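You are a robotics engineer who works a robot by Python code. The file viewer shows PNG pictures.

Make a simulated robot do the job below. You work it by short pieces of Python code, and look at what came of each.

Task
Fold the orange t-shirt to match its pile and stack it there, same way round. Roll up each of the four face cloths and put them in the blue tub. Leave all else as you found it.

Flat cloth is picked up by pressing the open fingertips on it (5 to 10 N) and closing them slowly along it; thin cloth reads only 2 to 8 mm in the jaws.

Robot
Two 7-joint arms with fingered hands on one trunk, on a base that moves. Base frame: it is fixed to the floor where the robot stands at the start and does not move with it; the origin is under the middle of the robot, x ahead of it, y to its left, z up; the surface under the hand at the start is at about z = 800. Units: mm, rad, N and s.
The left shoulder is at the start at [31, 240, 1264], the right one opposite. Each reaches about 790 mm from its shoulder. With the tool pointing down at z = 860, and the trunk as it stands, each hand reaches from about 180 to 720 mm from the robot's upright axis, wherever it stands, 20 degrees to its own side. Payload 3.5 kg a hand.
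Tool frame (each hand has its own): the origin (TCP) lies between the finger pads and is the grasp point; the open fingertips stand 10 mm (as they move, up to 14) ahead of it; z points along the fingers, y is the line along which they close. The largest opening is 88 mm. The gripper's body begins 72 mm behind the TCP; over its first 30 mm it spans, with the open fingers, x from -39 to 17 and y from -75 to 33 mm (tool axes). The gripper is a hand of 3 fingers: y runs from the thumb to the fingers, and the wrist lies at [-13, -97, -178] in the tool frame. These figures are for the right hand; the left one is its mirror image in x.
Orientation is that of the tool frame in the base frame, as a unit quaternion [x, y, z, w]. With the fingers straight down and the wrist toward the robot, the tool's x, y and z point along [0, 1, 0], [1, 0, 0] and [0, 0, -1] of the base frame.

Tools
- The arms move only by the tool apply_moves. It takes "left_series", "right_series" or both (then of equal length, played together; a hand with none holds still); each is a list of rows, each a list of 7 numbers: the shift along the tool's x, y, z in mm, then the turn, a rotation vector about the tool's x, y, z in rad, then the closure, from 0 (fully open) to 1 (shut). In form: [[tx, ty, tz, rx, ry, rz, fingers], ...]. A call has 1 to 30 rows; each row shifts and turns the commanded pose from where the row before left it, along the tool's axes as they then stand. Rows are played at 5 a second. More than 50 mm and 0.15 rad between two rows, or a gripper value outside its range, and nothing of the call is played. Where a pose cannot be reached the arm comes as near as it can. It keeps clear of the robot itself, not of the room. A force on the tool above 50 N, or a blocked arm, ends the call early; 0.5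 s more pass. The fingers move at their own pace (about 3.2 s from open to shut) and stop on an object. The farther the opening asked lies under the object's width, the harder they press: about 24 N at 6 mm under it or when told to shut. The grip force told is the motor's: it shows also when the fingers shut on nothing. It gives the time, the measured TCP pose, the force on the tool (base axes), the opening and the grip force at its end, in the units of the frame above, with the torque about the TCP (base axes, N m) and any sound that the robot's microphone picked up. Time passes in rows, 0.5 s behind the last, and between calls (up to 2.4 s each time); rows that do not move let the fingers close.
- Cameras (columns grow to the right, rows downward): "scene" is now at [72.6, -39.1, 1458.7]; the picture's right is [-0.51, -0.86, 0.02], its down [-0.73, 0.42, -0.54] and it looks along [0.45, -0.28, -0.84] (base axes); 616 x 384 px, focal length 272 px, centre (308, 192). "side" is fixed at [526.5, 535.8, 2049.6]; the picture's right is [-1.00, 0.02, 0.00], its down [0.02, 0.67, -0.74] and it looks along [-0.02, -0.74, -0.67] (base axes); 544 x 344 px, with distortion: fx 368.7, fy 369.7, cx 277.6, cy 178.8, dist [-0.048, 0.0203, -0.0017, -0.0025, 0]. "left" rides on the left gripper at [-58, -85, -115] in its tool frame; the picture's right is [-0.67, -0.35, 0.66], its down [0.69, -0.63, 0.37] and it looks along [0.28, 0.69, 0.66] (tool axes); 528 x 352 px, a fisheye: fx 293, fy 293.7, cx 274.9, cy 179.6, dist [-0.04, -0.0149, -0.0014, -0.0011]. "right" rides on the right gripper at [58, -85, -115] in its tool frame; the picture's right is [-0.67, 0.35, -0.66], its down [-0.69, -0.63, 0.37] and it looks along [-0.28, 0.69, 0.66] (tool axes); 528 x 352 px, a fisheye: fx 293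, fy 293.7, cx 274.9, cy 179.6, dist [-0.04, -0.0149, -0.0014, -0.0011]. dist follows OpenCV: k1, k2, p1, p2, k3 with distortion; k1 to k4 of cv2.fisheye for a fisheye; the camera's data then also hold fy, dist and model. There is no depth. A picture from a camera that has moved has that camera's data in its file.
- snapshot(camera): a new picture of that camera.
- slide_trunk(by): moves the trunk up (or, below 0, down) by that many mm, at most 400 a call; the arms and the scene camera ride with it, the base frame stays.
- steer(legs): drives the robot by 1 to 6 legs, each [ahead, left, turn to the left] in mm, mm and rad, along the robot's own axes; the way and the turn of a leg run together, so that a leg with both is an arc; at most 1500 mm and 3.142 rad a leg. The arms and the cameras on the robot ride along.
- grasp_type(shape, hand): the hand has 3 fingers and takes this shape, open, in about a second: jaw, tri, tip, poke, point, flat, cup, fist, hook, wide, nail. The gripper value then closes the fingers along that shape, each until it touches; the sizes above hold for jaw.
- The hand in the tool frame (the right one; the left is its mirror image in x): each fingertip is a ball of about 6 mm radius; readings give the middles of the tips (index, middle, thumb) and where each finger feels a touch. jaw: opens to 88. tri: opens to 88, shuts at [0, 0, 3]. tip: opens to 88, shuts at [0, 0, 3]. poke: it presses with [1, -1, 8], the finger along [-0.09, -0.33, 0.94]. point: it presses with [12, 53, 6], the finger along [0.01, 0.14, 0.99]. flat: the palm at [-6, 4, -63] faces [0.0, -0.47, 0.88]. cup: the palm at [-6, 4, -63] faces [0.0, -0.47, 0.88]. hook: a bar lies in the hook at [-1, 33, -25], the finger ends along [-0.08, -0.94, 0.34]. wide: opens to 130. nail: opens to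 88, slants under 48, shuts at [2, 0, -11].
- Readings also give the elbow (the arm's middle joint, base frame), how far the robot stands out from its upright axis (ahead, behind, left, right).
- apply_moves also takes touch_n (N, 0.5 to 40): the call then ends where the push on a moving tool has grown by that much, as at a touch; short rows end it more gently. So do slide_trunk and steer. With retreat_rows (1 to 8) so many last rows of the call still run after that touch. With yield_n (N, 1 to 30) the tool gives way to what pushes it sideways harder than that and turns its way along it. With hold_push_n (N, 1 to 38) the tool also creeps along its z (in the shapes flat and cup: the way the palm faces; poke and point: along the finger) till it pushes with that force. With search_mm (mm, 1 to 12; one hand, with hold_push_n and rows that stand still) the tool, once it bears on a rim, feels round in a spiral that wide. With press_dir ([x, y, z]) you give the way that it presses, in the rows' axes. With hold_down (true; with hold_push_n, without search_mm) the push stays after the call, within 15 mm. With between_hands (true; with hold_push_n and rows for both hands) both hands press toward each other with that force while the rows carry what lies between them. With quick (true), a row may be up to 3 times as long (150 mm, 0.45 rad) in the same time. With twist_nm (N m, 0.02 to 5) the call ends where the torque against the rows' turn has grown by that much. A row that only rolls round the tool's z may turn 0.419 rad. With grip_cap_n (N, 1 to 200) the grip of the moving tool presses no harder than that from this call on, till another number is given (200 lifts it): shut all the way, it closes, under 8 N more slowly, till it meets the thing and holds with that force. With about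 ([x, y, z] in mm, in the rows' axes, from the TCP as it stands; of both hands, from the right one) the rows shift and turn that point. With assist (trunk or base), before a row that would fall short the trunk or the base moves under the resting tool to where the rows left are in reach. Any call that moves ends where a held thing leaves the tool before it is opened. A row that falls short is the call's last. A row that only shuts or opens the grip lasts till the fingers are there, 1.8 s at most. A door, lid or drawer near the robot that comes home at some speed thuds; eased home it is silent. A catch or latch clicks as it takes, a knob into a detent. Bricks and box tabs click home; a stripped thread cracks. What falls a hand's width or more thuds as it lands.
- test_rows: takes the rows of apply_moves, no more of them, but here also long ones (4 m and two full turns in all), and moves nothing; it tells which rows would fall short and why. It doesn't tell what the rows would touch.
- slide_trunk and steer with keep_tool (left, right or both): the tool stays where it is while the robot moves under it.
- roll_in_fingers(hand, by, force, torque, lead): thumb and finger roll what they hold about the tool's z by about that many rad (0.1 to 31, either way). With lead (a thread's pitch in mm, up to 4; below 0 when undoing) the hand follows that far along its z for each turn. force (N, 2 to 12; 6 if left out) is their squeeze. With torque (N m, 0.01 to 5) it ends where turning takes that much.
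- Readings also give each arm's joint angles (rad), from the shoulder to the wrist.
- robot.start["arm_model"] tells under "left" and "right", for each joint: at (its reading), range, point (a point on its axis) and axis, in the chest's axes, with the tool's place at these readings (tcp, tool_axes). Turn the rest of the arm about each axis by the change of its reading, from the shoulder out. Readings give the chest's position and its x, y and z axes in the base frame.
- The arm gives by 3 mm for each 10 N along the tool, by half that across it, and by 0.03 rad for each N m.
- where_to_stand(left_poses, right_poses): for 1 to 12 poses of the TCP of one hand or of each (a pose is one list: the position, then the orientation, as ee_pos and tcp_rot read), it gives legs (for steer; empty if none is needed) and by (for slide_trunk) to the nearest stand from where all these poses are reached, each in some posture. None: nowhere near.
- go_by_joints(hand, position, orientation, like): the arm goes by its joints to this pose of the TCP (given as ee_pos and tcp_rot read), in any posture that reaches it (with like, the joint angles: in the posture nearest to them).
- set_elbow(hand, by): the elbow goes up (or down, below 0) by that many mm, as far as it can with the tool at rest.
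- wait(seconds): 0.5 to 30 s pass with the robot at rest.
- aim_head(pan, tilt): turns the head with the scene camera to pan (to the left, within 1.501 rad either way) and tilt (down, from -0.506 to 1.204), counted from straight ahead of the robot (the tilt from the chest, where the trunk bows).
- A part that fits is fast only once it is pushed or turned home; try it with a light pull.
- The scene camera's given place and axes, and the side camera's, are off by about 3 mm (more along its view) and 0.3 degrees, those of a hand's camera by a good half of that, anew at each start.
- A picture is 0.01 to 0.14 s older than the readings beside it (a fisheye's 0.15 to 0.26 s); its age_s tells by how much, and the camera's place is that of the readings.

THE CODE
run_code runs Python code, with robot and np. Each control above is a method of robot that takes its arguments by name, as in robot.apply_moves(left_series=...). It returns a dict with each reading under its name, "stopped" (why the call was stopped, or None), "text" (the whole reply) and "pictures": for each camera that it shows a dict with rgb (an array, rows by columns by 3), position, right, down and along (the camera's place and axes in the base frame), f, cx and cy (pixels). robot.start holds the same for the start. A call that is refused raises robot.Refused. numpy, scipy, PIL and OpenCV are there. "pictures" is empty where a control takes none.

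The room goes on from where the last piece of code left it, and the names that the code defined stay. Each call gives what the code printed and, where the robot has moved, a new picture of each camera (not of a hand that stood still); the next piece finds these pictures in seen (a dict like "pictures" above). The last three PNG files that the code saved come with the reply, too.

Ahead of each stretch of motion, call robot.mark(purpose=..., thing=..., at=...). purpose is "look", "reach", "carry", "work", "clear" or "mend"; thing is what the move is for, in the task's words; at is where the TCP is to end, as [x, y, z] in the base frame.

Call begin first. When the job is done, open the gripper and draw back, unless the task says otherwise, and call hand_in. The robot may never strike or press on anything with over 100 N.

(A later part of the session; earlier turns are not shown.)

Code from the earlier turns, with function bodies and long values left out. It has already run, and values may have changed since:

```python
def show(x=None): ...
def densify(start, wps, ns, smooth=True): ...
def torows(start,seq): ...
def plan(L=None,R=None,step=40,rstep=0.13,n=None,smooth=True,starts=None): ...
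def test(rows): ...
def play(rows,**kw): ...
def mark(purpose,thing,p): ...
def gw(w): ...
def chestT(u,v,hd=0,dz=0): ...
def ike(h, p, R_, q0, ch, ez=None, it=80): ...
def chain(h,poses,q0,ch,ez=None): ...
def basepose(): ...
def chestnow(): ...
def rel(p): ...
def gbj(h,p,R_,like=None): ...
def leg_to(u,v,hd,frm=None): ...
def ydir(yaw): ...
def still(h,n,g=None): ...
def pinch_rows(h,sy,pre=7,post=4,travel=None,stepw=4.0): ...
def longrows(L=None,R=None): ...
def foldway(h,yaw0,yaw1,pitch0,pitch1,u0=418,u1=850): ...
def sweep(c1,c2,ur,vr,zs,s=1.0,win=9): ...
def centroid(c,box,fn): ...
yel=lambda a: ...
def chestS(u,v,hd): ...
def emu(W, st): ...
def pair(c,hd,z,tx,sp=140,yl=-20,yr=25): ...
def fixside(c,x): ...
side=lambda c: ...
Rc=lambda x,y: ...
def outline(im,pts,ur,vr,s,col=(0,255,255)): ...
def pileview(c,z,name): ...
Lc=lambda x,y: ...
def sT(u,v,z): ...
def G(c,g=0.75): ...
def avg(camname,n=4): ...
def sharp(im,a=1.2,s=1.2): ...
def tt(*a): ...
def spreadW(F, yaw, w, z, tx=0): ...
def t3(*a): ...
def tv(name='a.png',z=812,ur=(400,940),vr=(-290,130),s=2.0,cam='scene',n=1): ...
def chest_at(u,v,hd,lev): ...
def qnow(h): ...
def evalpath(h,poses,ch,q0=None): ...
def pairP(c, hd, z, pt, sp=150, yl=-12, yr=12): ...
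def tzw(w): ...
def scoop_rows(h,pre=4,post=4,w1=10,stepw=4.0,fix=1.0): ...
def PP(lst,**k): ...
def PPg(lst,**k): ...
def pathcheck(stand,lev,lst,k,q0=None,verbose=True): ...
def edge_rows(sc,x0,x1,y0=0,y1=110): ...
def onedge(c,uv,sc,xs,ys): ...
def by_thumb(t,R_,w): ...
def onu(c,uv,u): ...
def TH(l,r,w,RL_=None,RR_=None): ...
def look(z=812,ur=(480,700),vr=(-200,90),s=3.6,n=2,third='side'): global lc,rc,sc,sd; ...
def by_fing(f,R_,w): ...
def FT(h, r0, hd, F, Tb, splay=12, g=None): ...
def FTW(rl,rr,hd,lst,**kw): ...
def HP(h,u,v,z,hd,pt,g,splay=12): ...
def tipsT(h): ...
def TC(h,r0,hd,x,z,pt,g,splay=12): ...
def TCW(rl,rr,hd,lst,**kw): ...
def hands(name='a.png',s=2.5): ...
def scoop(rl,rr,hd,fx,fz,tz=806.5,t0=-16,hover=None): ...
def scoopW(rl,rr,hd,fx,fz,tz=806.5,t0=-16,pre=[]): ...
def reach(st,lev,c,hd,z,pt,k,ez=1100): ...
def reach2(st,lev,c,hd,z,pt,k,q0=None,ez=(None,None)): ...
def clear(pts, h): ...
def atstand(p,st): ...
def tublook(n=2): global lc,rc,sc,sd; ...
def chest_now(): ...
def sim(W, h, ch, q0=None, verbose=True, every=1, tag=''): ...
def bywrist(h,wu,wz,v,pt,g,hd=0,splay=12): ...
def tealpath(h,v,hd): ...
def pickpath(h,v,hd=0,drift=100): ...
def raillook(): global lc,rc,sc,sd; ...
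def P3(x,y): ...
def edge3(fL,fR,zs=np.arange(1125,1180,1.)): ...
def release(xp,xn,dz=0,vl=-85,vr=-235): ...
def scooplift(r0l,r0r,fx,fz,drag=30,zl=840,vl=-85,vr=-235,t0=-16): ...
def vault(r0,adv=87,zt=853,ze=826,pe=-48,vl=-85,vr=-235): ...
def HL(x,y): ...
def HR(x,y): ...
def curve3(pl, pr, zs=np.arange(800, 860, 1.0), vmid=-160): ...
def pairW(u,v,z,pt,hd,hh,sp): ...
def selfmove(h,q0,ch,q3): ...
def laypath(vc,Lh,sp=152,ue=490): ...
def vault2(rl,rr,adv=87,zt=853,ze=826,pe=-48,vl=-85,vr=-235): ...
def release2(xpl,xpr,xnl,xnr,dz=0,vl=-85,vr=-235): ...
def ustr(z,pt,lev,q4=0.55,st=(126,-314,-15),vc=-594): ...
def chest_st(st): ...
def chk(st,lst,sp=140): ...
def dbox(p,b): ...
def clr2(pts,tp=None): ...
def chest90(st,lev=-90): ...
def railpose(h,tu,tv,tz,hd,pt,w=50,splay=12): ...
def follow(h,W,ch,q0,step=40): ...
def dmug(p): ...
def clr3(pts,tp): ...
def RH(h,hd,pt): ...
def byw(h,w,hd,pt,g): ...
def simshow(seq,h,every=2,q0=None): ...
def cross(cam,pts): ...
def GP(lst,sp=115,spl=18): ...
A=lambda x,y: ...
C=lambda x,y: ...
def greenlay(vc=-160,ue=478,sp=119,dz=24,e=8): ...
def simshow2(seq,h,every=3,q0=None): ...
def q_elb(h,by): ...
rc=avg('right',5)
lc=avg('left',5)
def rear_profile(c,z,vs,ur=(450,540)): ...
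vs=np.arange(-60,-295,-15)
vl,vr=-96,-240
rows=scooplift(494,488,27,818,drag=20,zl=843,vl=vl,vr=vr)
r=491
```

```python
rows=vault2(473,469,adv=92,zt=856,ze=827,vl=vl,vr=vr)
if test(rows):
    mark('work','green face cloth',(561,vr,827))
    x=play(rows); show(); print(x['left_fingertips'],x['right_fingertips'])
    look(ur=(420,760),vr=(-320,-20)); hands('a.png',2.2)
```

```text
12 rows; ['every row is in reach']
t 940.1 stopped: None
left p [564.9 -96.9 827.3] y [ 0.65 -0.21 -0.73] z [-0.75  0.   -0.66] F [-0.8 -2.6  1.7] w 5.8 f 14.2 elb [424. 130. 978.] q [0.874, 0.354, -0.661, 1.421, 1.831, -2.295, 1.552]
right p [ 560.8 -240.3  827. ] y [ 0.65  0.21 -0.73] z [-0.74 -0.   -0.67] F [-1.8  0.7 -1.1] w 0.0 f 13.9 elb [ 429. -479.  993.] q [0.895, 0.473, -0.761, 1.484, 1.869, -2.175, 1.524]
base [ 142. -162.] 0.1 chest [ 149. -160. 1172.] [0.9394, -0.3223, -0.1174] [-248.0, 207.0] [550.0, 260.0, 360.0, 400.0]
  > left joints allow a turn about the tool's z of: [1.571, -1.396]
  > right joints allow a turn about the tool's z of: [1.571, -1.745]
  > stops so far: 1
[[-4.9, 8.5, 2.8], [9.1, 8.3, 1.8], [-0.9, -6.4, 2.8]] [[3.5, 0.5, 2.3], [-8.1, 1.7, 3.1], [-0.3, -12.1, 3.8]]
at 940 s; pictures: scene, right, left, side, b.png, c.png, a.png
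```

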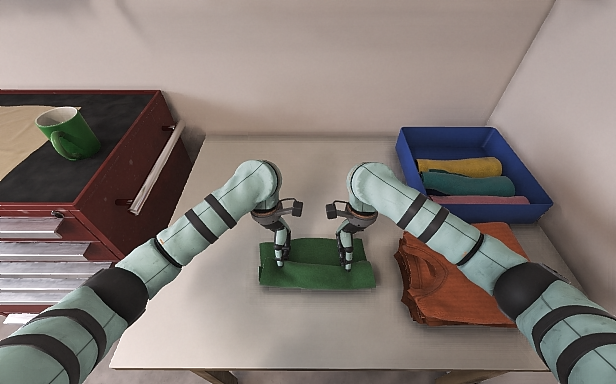

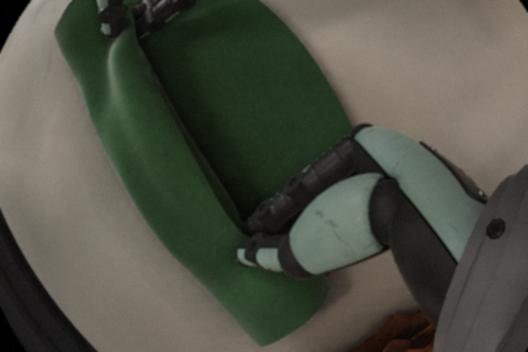

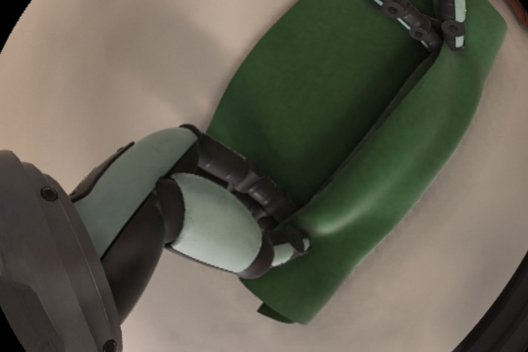

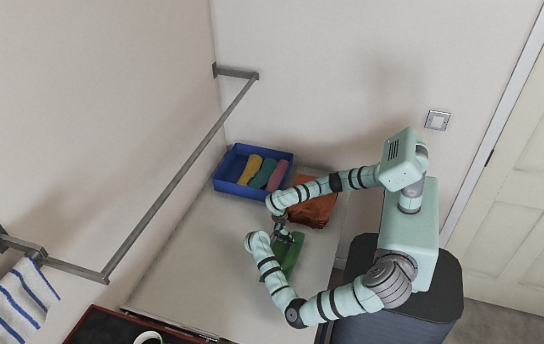

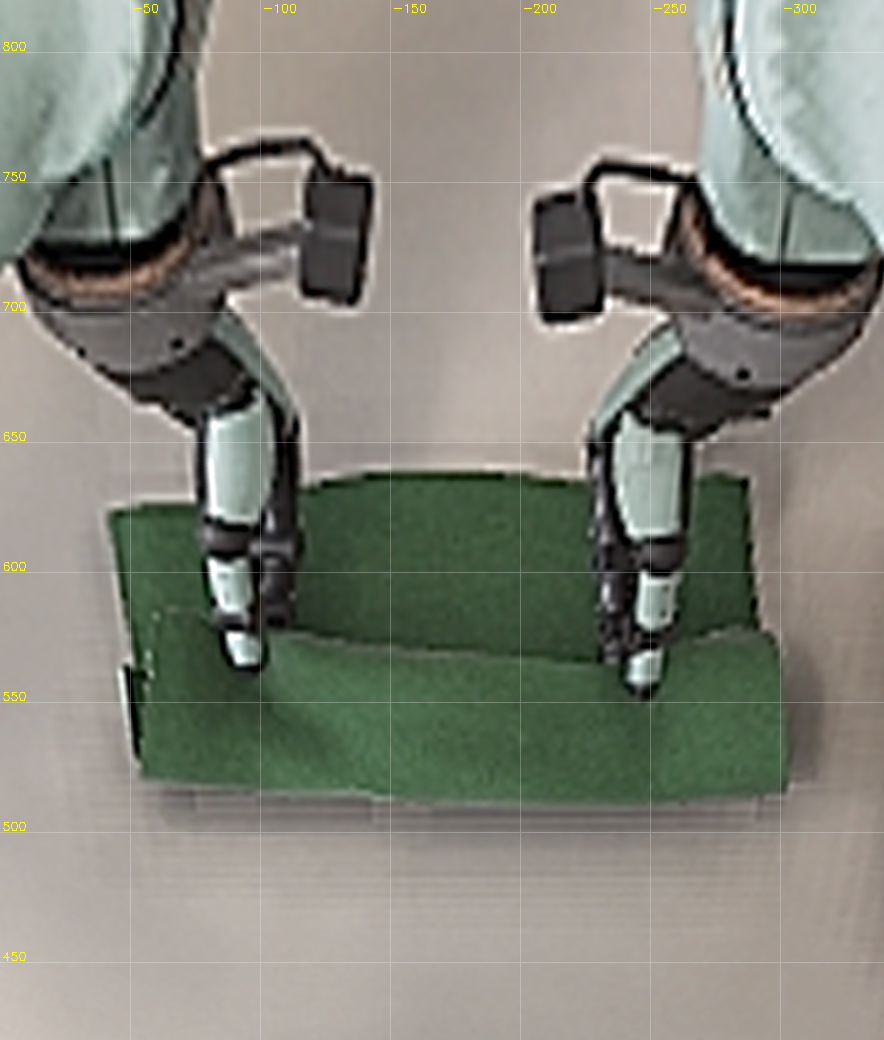

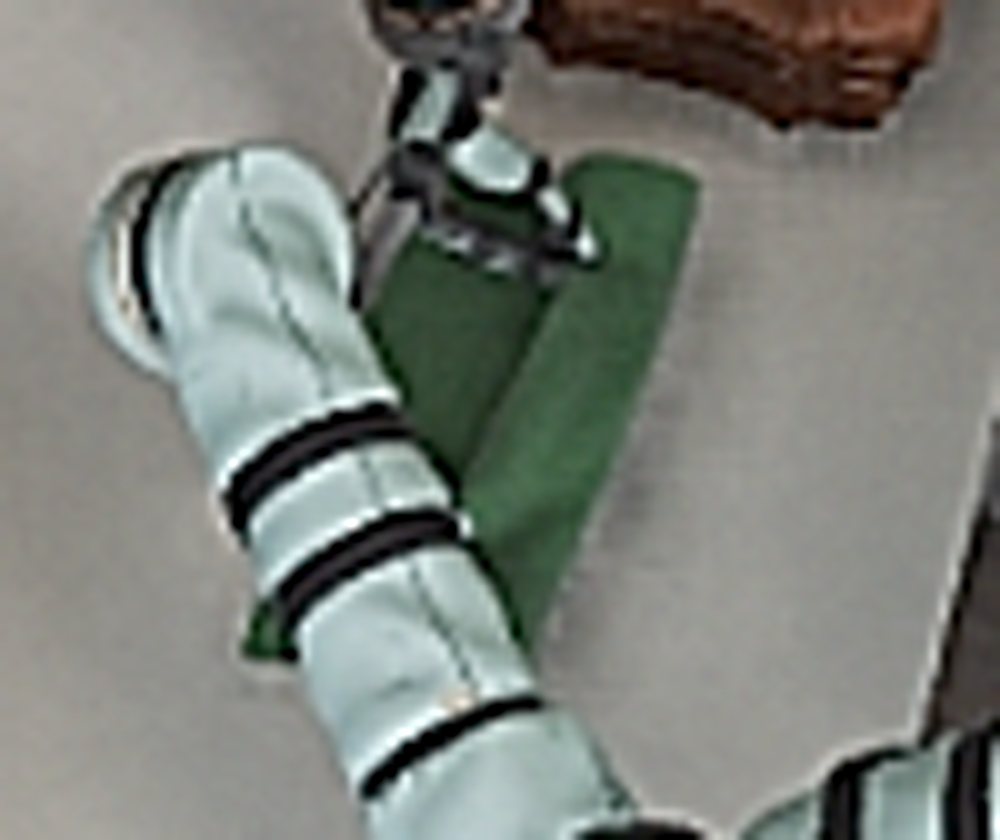

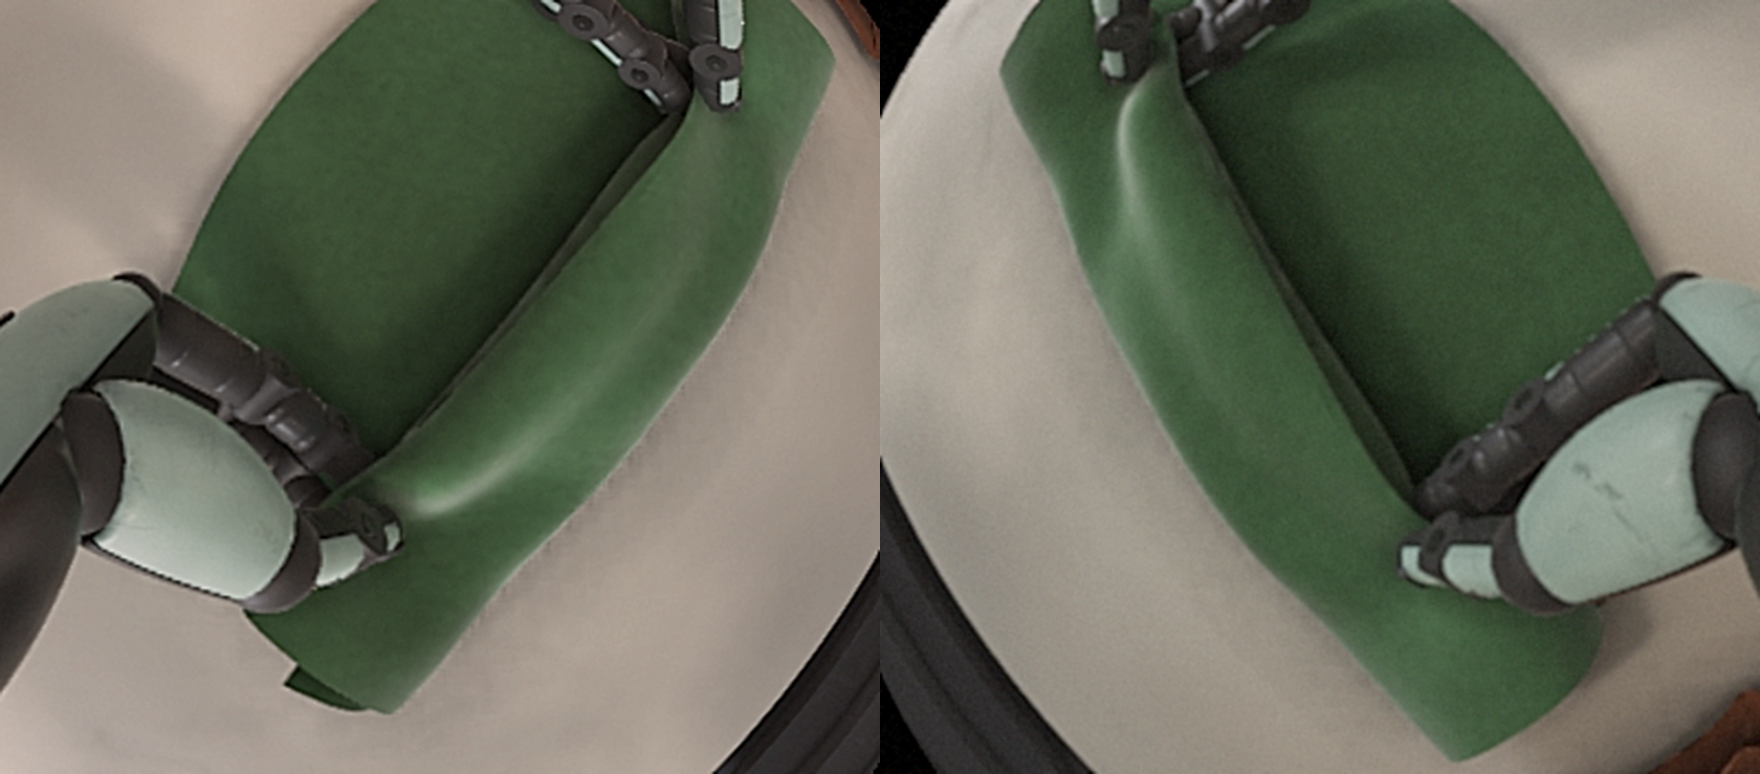

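```python
rows=release2(565,559,511,505,dz=1,vl=vl,vr=vr)
if test(rows):
    mark('clear','green face cloth',(512,vr,850))
    x=play(rows); show(); print(x['left_fingertips'],x['right_fingertips'])
    look(ur=(420,760),vr=(-320,-20)); hands('a.png',2.2)
    print(vs); print('L',rear_profile(lc,812,vs)); print('R',rear_profile(rc,812,vs))
```

```text
12 rows; ['every row is in reach']
t 943.7 stopped: None
left p [517.2 -96.  850.6] y [ 0.93 -0.21  0.29] z [ 0.29 -0.   -0.96] F [ 1.3  0.6 -1. ] w 38.0 f 0.2 elb [298. 202. 913.] q [0.417, 0.527, -0.99, 2.309, 0.291, -1.82, 1.545]
right p [ 511.8 -239.8  851. ] y [0.94 0.21 0.28] z [ 0.29  0.   -0.96] F [-1.5  1.5  0.5] w 40.3 f 0.1 elb [ 302. -543.  926.] q [0.428, 0.613, -1.007, 2.358, 0.319, -1.82, 1.6]
base [ 142. -162.] 0.1 chest [ 146. -160. 1171.] [0.9395, -0.3223, -0.1162] [-248.0, 207.0] [420.0, 260.0, 430.0, 450.0]
  > left joints allow a turn about the tool's z of: [6.283, -1.047]
  > right joints allow a turn about the tool's z of: [1.047, -6.283]
  > stops so far: 1
[[-5.0, 26.3, 3.7], [8.9, 26.5, 4.0], [0.0, -26.9, 2.8]] [[4.7, 26.0, 3.5], [-9.8, 26.1, 2.9], [-0.1, -26.9, 2.3]]
[ -60  -75  -90 -105 -120 -135 -150 -165 -180 -195 -210 -225 -240 -255 -270 -285]
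L [511.5 509.5 510.  511.  512.  512.  511.  509.5 509.5 509.5 509.  509.  509.5 510.5 514.5 531. ]
R [529.5 507.5 508.  509.5 510.5 510.  508.5 507.5 507.  506.5 506.5 505.5 506.  525.    nan 509.5]
at 944 s; pictures: scene, right, left, side, b.png, c.png, a.png
```

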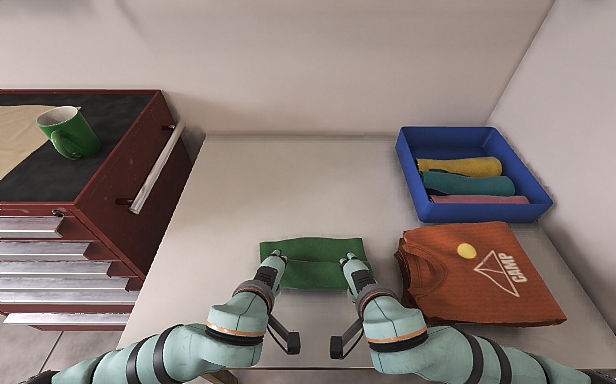

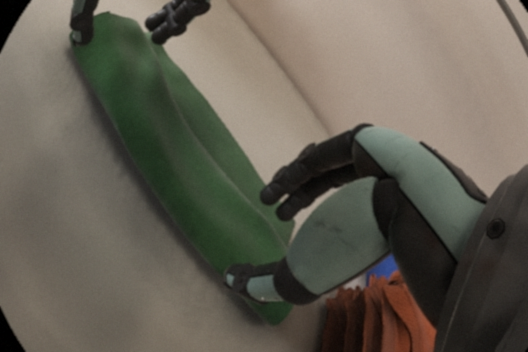

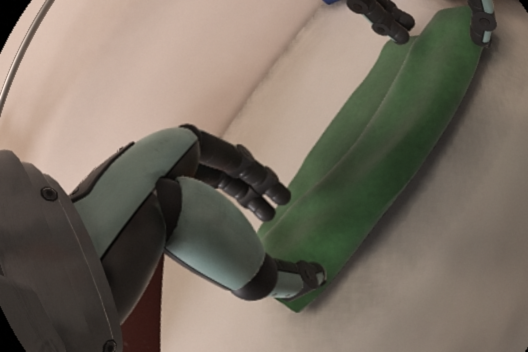

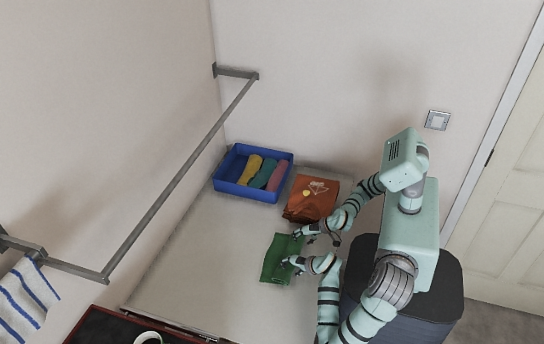

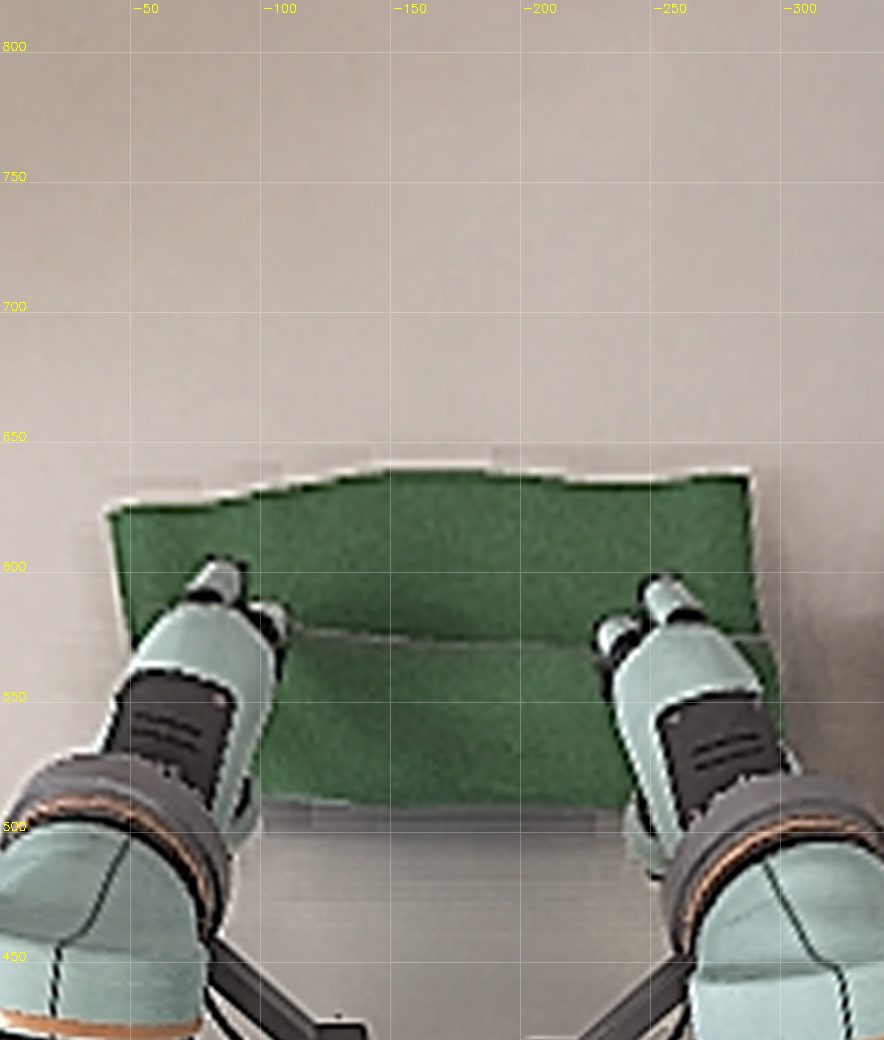

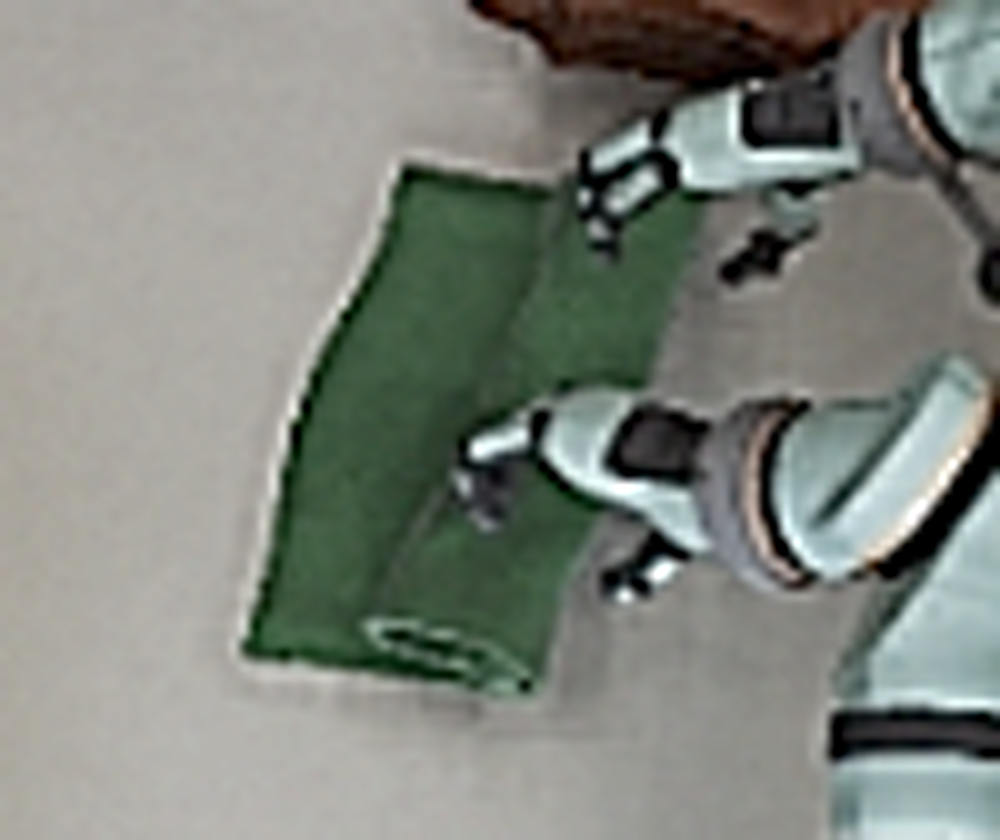

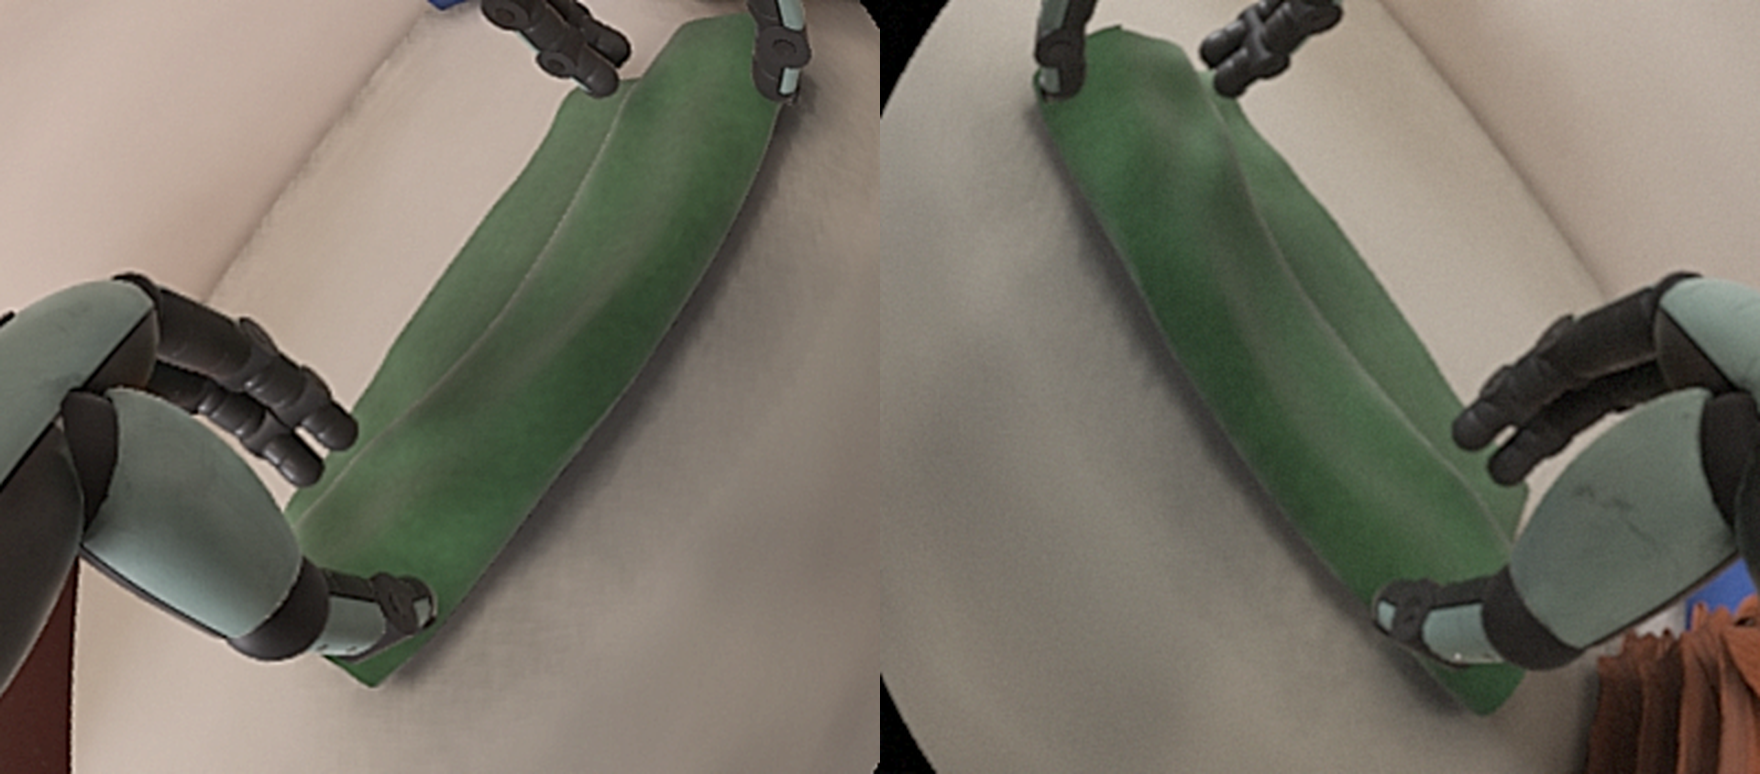

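```python
vl,vr=-94,-240
rows=scooplift(510,508,29,819,drag=0,zl=845,vl=vl,vr=vr); r=509
if test(rows):
    mark('work','green face cloth',(r+17,vr,845))
    x=play(rows); show(); print(x['left_fingertips'],x['right_fingertips'])
    look(ur=(420,760),vr=(-320,-20)); hands('a.png',2.2)
```

```text
17 rows; ['every row is in reach']
t 947.5 stopped: None
left p [525.8 -94.1 845.5] y [ 0.95 -0.2   0.24] z [ 0.24  0.   -0.97] F [ 0.6 -1.5 -1.1] w 8.1 f 14.1 elb [305. 199. 914.] q [0.435, 0.517, -0.948, 2.276, 0.379, -1.829, 1.529]
right p [ 525.9 -239.6  844.6] y [0.95 0.2  0.24] z [ 0.24  0.   -0.97] F [-2.4  3.1 -1.2] w 11.0 f 14.4 elb [ 314. -540.  929.] q [0.463, 0.607, -0.97, 2.304, 0.41, -1.805, 1.587]
base [ 142. -162.] 0.1 chest [ 147. -160. 1171.] [0.9395, -0.3223, -0.1163] [-248.0, 207.0] [430.0, 260.0, 430.0, 450.0]
  > left joints allow a turn about the tool's z of: [6.283, -1.047]
  > right joints allow a turn about the tool's z of: [1.047, -6.283]
  > stops so far: 1
[[-4.2, 9.2, 3.4], [9.4, 9.1, 2.7], [-2.6, -7.9, 1.8]] [[4.5, 9.8, 3.2], [-10.1, 9.4, 1.5], [2.2, -8.6, 1.4]]
at 948 s; pictures: scene, right, left, side, b.png, c.png, a.png
```

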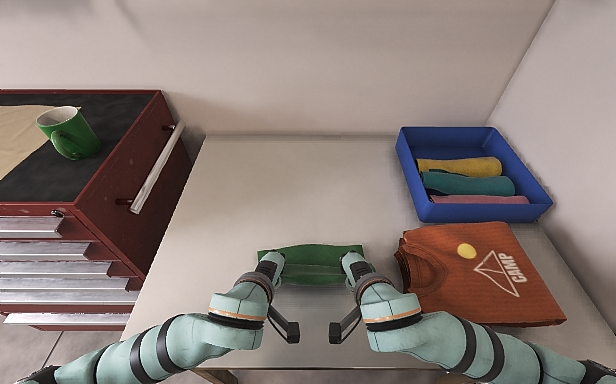

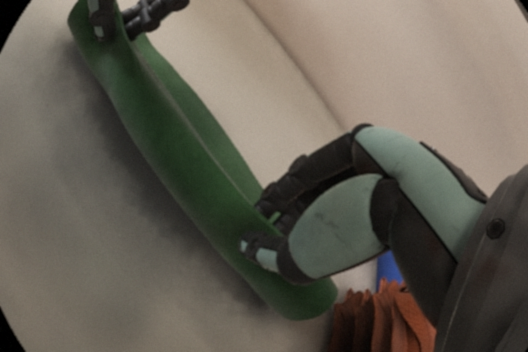

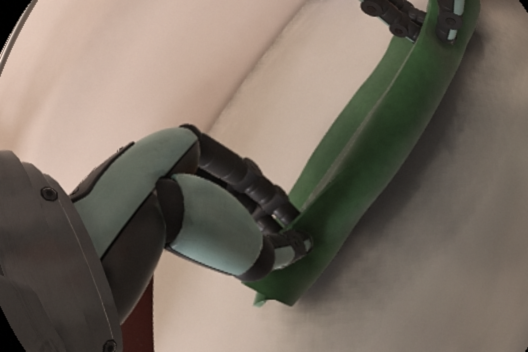

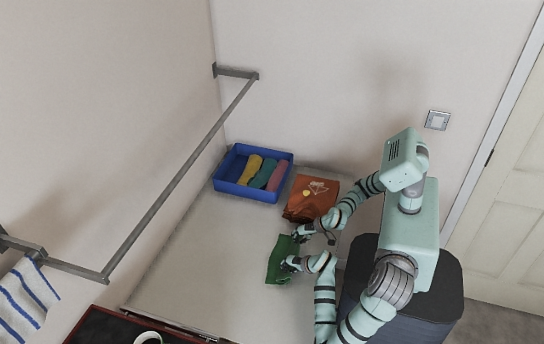

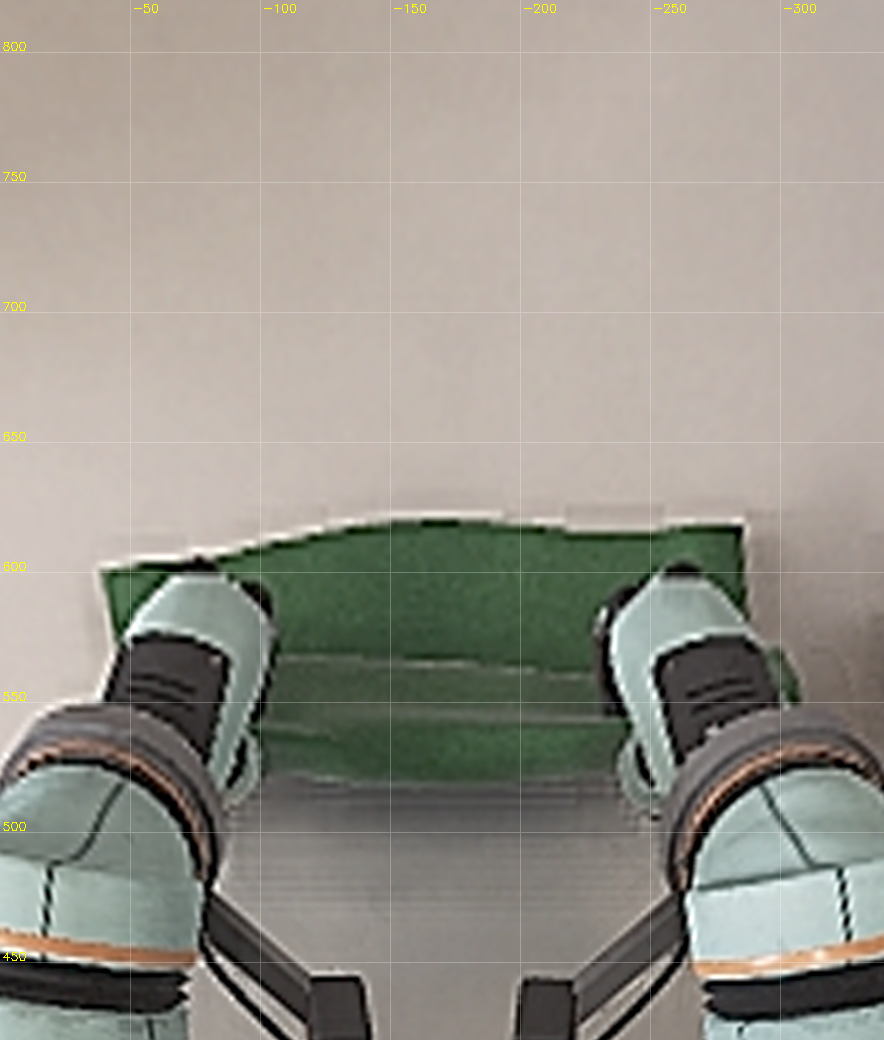

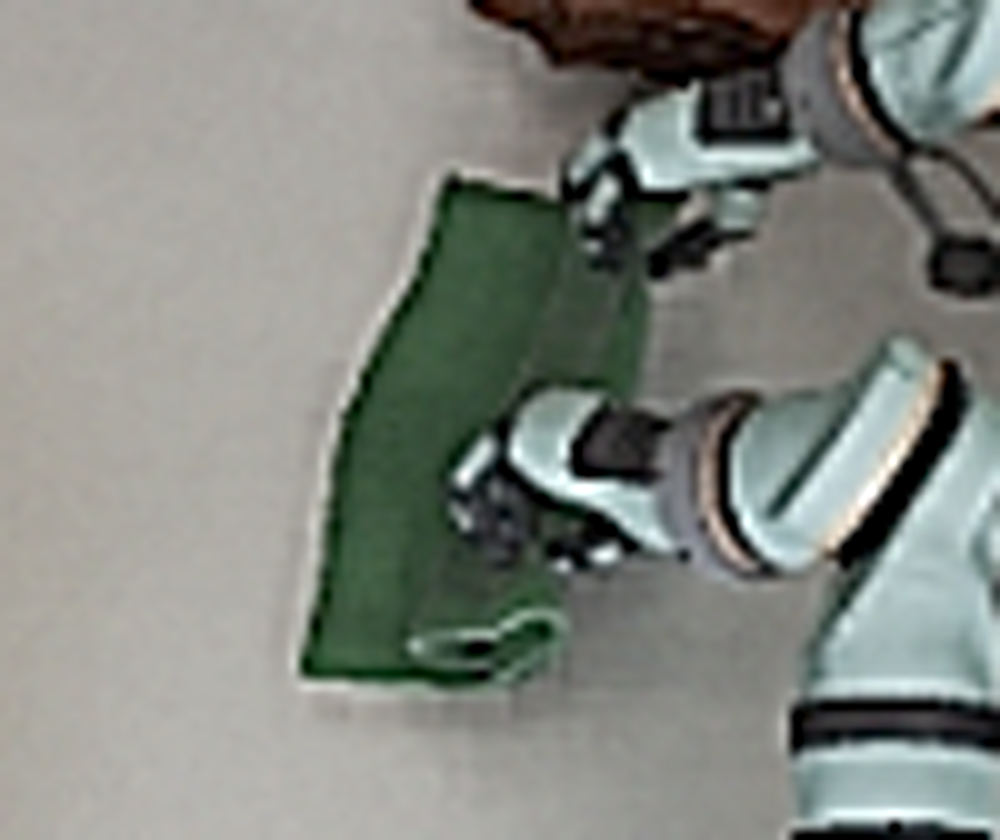

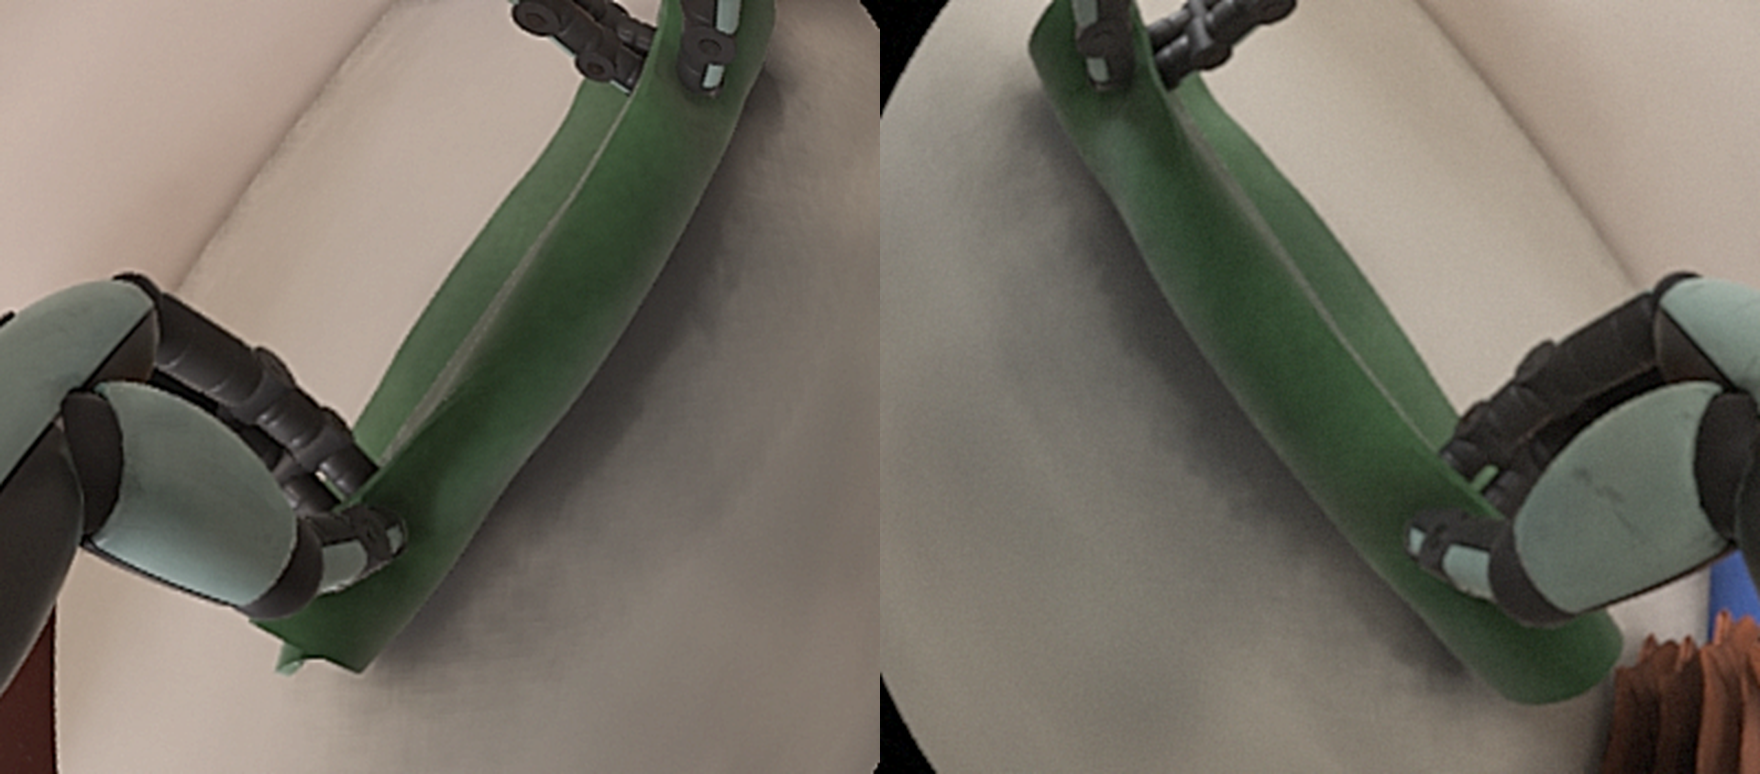

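```python
rows=vault2(508,511,adv=95,zt=858,ze=829,vl=vl,vr=vr)
if test(rows):
    mark('work','green face cloth',(606,vr,829))
    x=play(rows); show(); print(x['left_fingertips'],x['right_fingertips'])
    look(ur=(460,760),vr=(-320,-20)); hands('a.png',2.2)
```

```text
12 rows; ['every row is in reach']
t 950.5 stopped: None
left p [603.3 -95.  829.4] y [ 0.65 -0.21 -0.73] z [-0.75  0.01 -0.66] F [-1.3 -3.   1.8] w 5.8 f 14.5 elb [438. 102. 989.] q [0.942, 0.269, -0.564, 1.21, 1.752, -2.321, 1.424]
right p [ 606.8 -239.9  829.6] y [ 0.66  0.21 -0.72] z [-0.74 -0.   -0.67] F [-1.1  1.9 -1.2] w 7.8 f 13.9 elb [ 445. -447. 1002.] q [0.965, 0.377, -0.67, 1.244, 1.808, -2.199, 1.382]
base [ 142. -162.] 0.1 chest [ 149. -160. 1172.] [0.9393, -0.3223, -0.1179] [-248.0, 207.0] [590.0, 260.0, 340.0, 370.0]
  > left joints allow a turn about the tool's z of: [1.222, -1.222]
  > right joints allow a turn about the tool's z of: [1.396, -1.222]
  > stops so far: 1
[[-4.0, 5.4, 1.9], [9.7, 6.6, 1.8], [-2.4, -9.0, 2.2]] [[5.3, 7.8, 2.8], [-9.3, 8.1, 2.3], [2.2, -8.1, 1.9]]
at 951 s; pictures: scene, right, left, side, b.png, c.png, a.png
```

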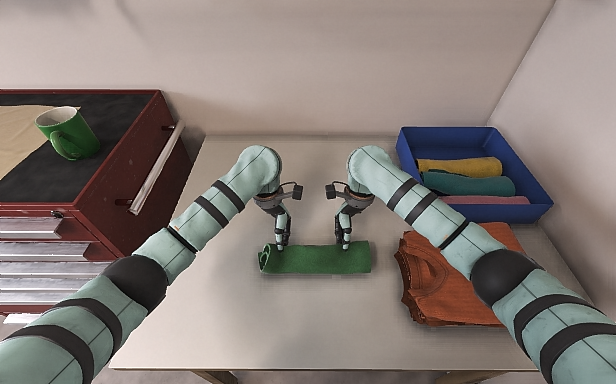

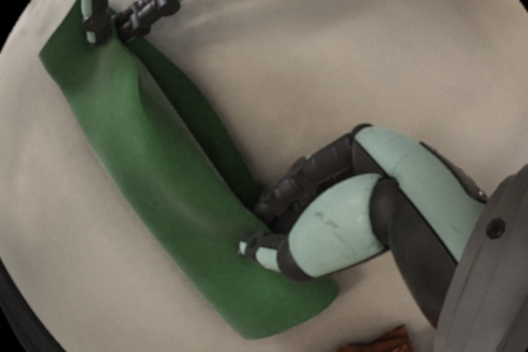

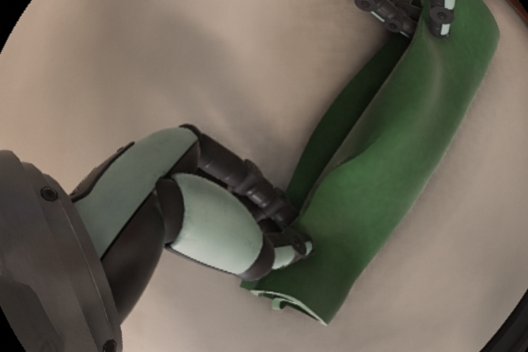

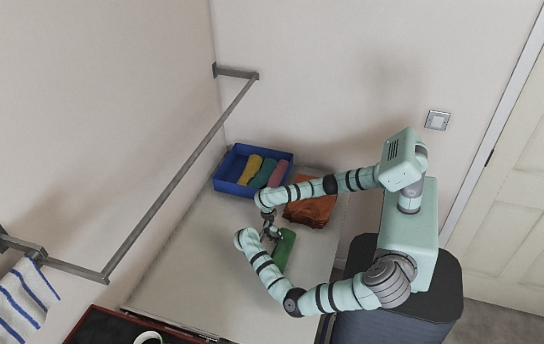

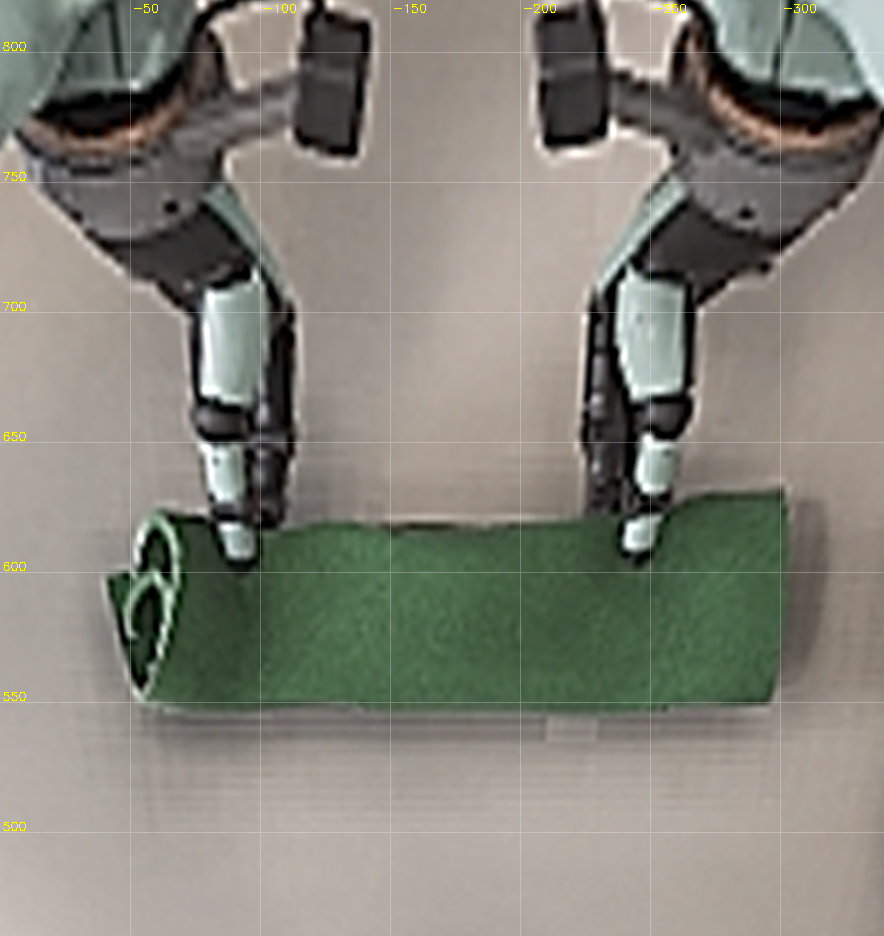

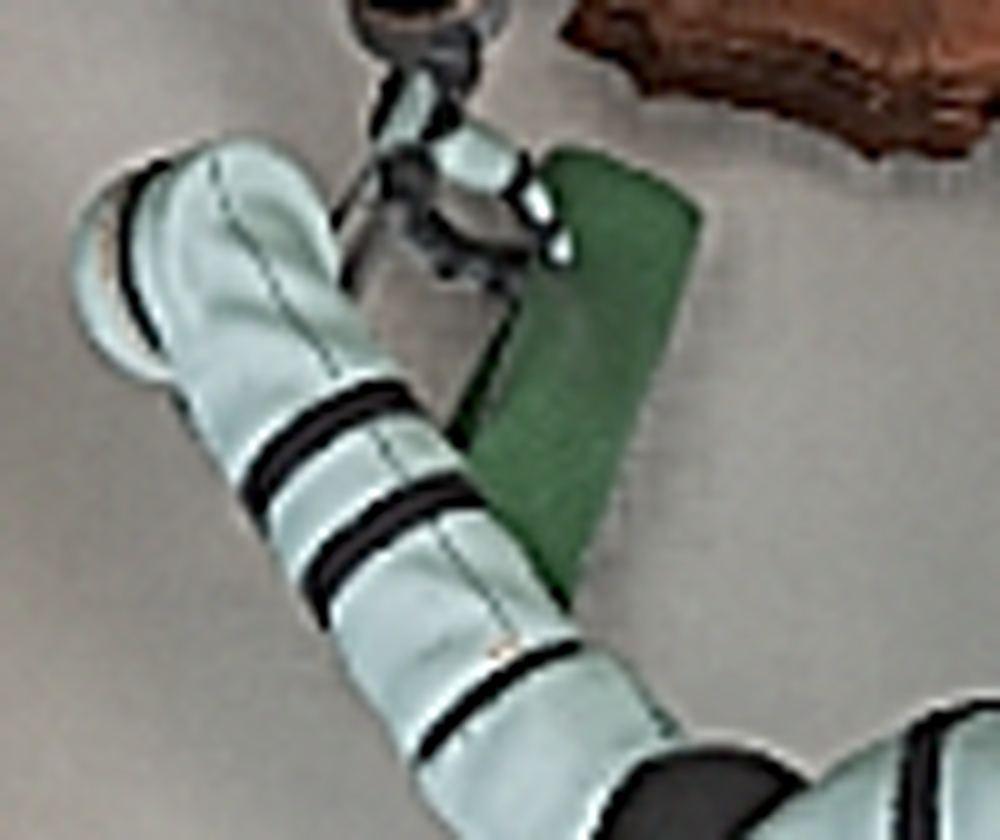

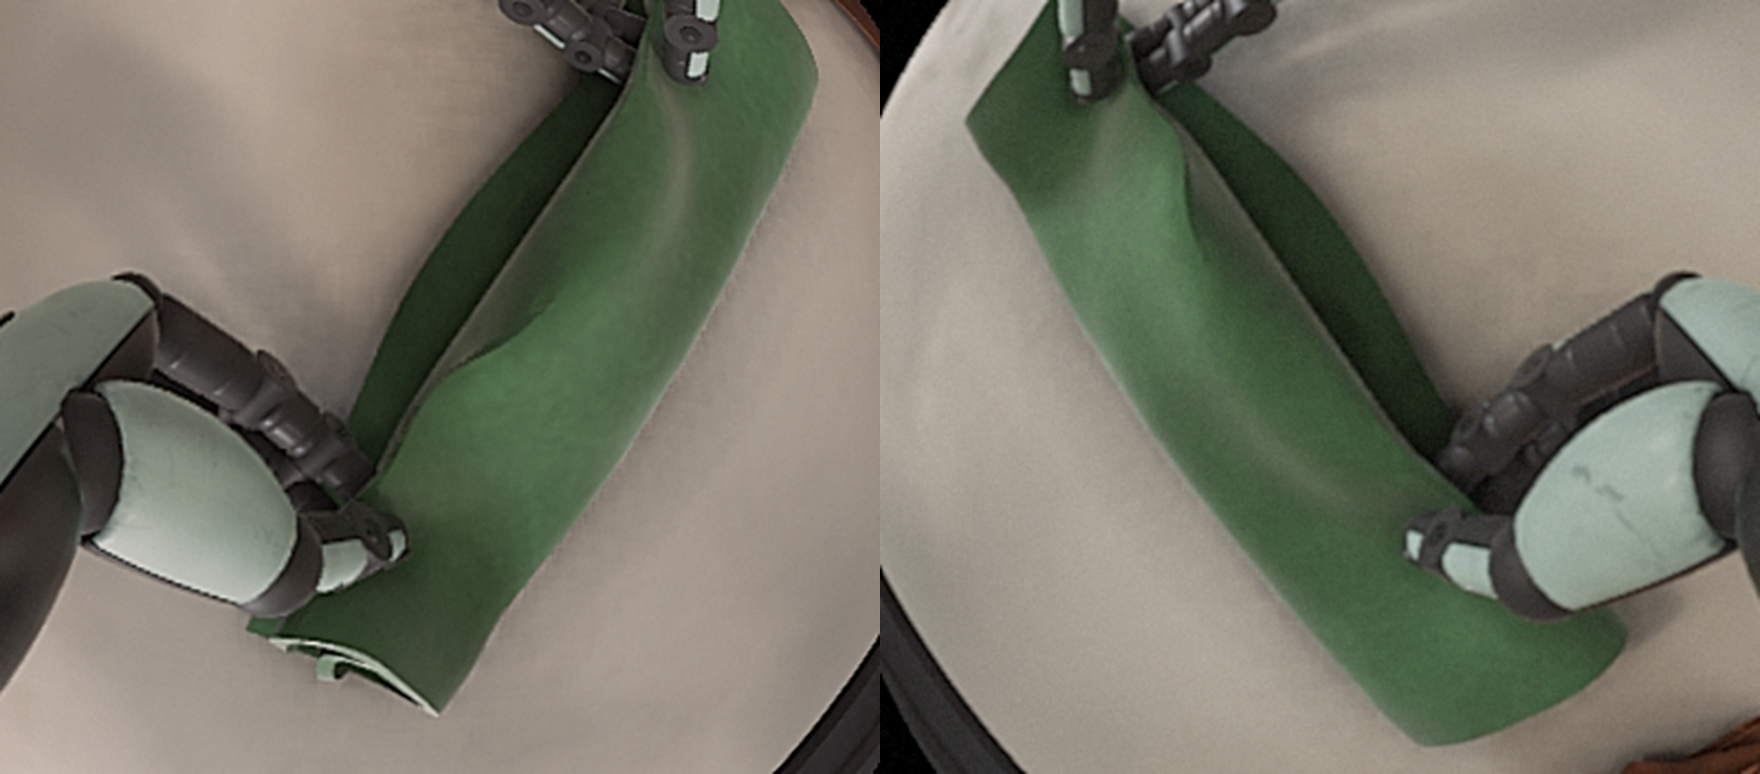

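```python
def w(xp,e): return [((xp+12,820),(xp-9,833)),((xp+29+e,822),(xp-9,837)),((xp+33+e,840),(xp-20,853))]
L=FTW((0,vl),(0,vr),0,w(603,3))[0]; R=FTW((0,vl),(0,vr),0,w(607,3))[1]
rows,seq=plan(L=L,R=R,n=[2,4,3])
if test(rows):
    mark('clear','green face cloth',R[-1][0])
    x=play(rows); show(); print(x['left_fingertips'],x['right_fingertips'])
    look(ur=(460,760),vr=(-320,-20)); hands('a.png',2.2)
```

```text
10 rows; ['every row is in reach']
t 953.1 stopped: None
left p [611.3 -93.2 849. ] y [ 0.95 -0.21 -0.22] z [-0.22 -0.01 -0.97] F [ 0.2 -1.6 -1.9] w 44.9 f 0.0 elb [384. 146. 943.] q [0.702, 0.361, -0.593, 1.817, 1.117, -2.026, 1.358]
right p [ 615.6 -240.8  849.4] y [ 0.95  0.2  -0.22] z [-0.23 -0.   -0.97] F [-1.5  0.6 -0.4] w 45.2 f 0.1 elb [ 397. -493.  964.] q [0.75, 0.48, -0.665, 1.826, 1.182, -1.948, 1.393]
base [ 142. -162.] 0.1 chest [ 148. -160. 1171.] [0.9393, -0.3223, -0.1174] [-248.0, 207.0] [540.0, 260.0, 370.0, 400.0]
  > left joints allow a turn about the tool's z of: [2.618, -0.873]
  > right joints allow a turn about the tool's z of: [0.698, -2.618]
  > stops so far: 1
[[-4.9, 28.7, 4.1], [8.9, 29.3, 2.9], [1.3, -30.1, 3.4]] [[4.5, 29.3, 4.4], [-9.1, 28.8, 3.4], [0.7, -29.7, 2.3]]
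at 953 s; pictures: scene, right, left, side, b.png, c.png, a.png
```

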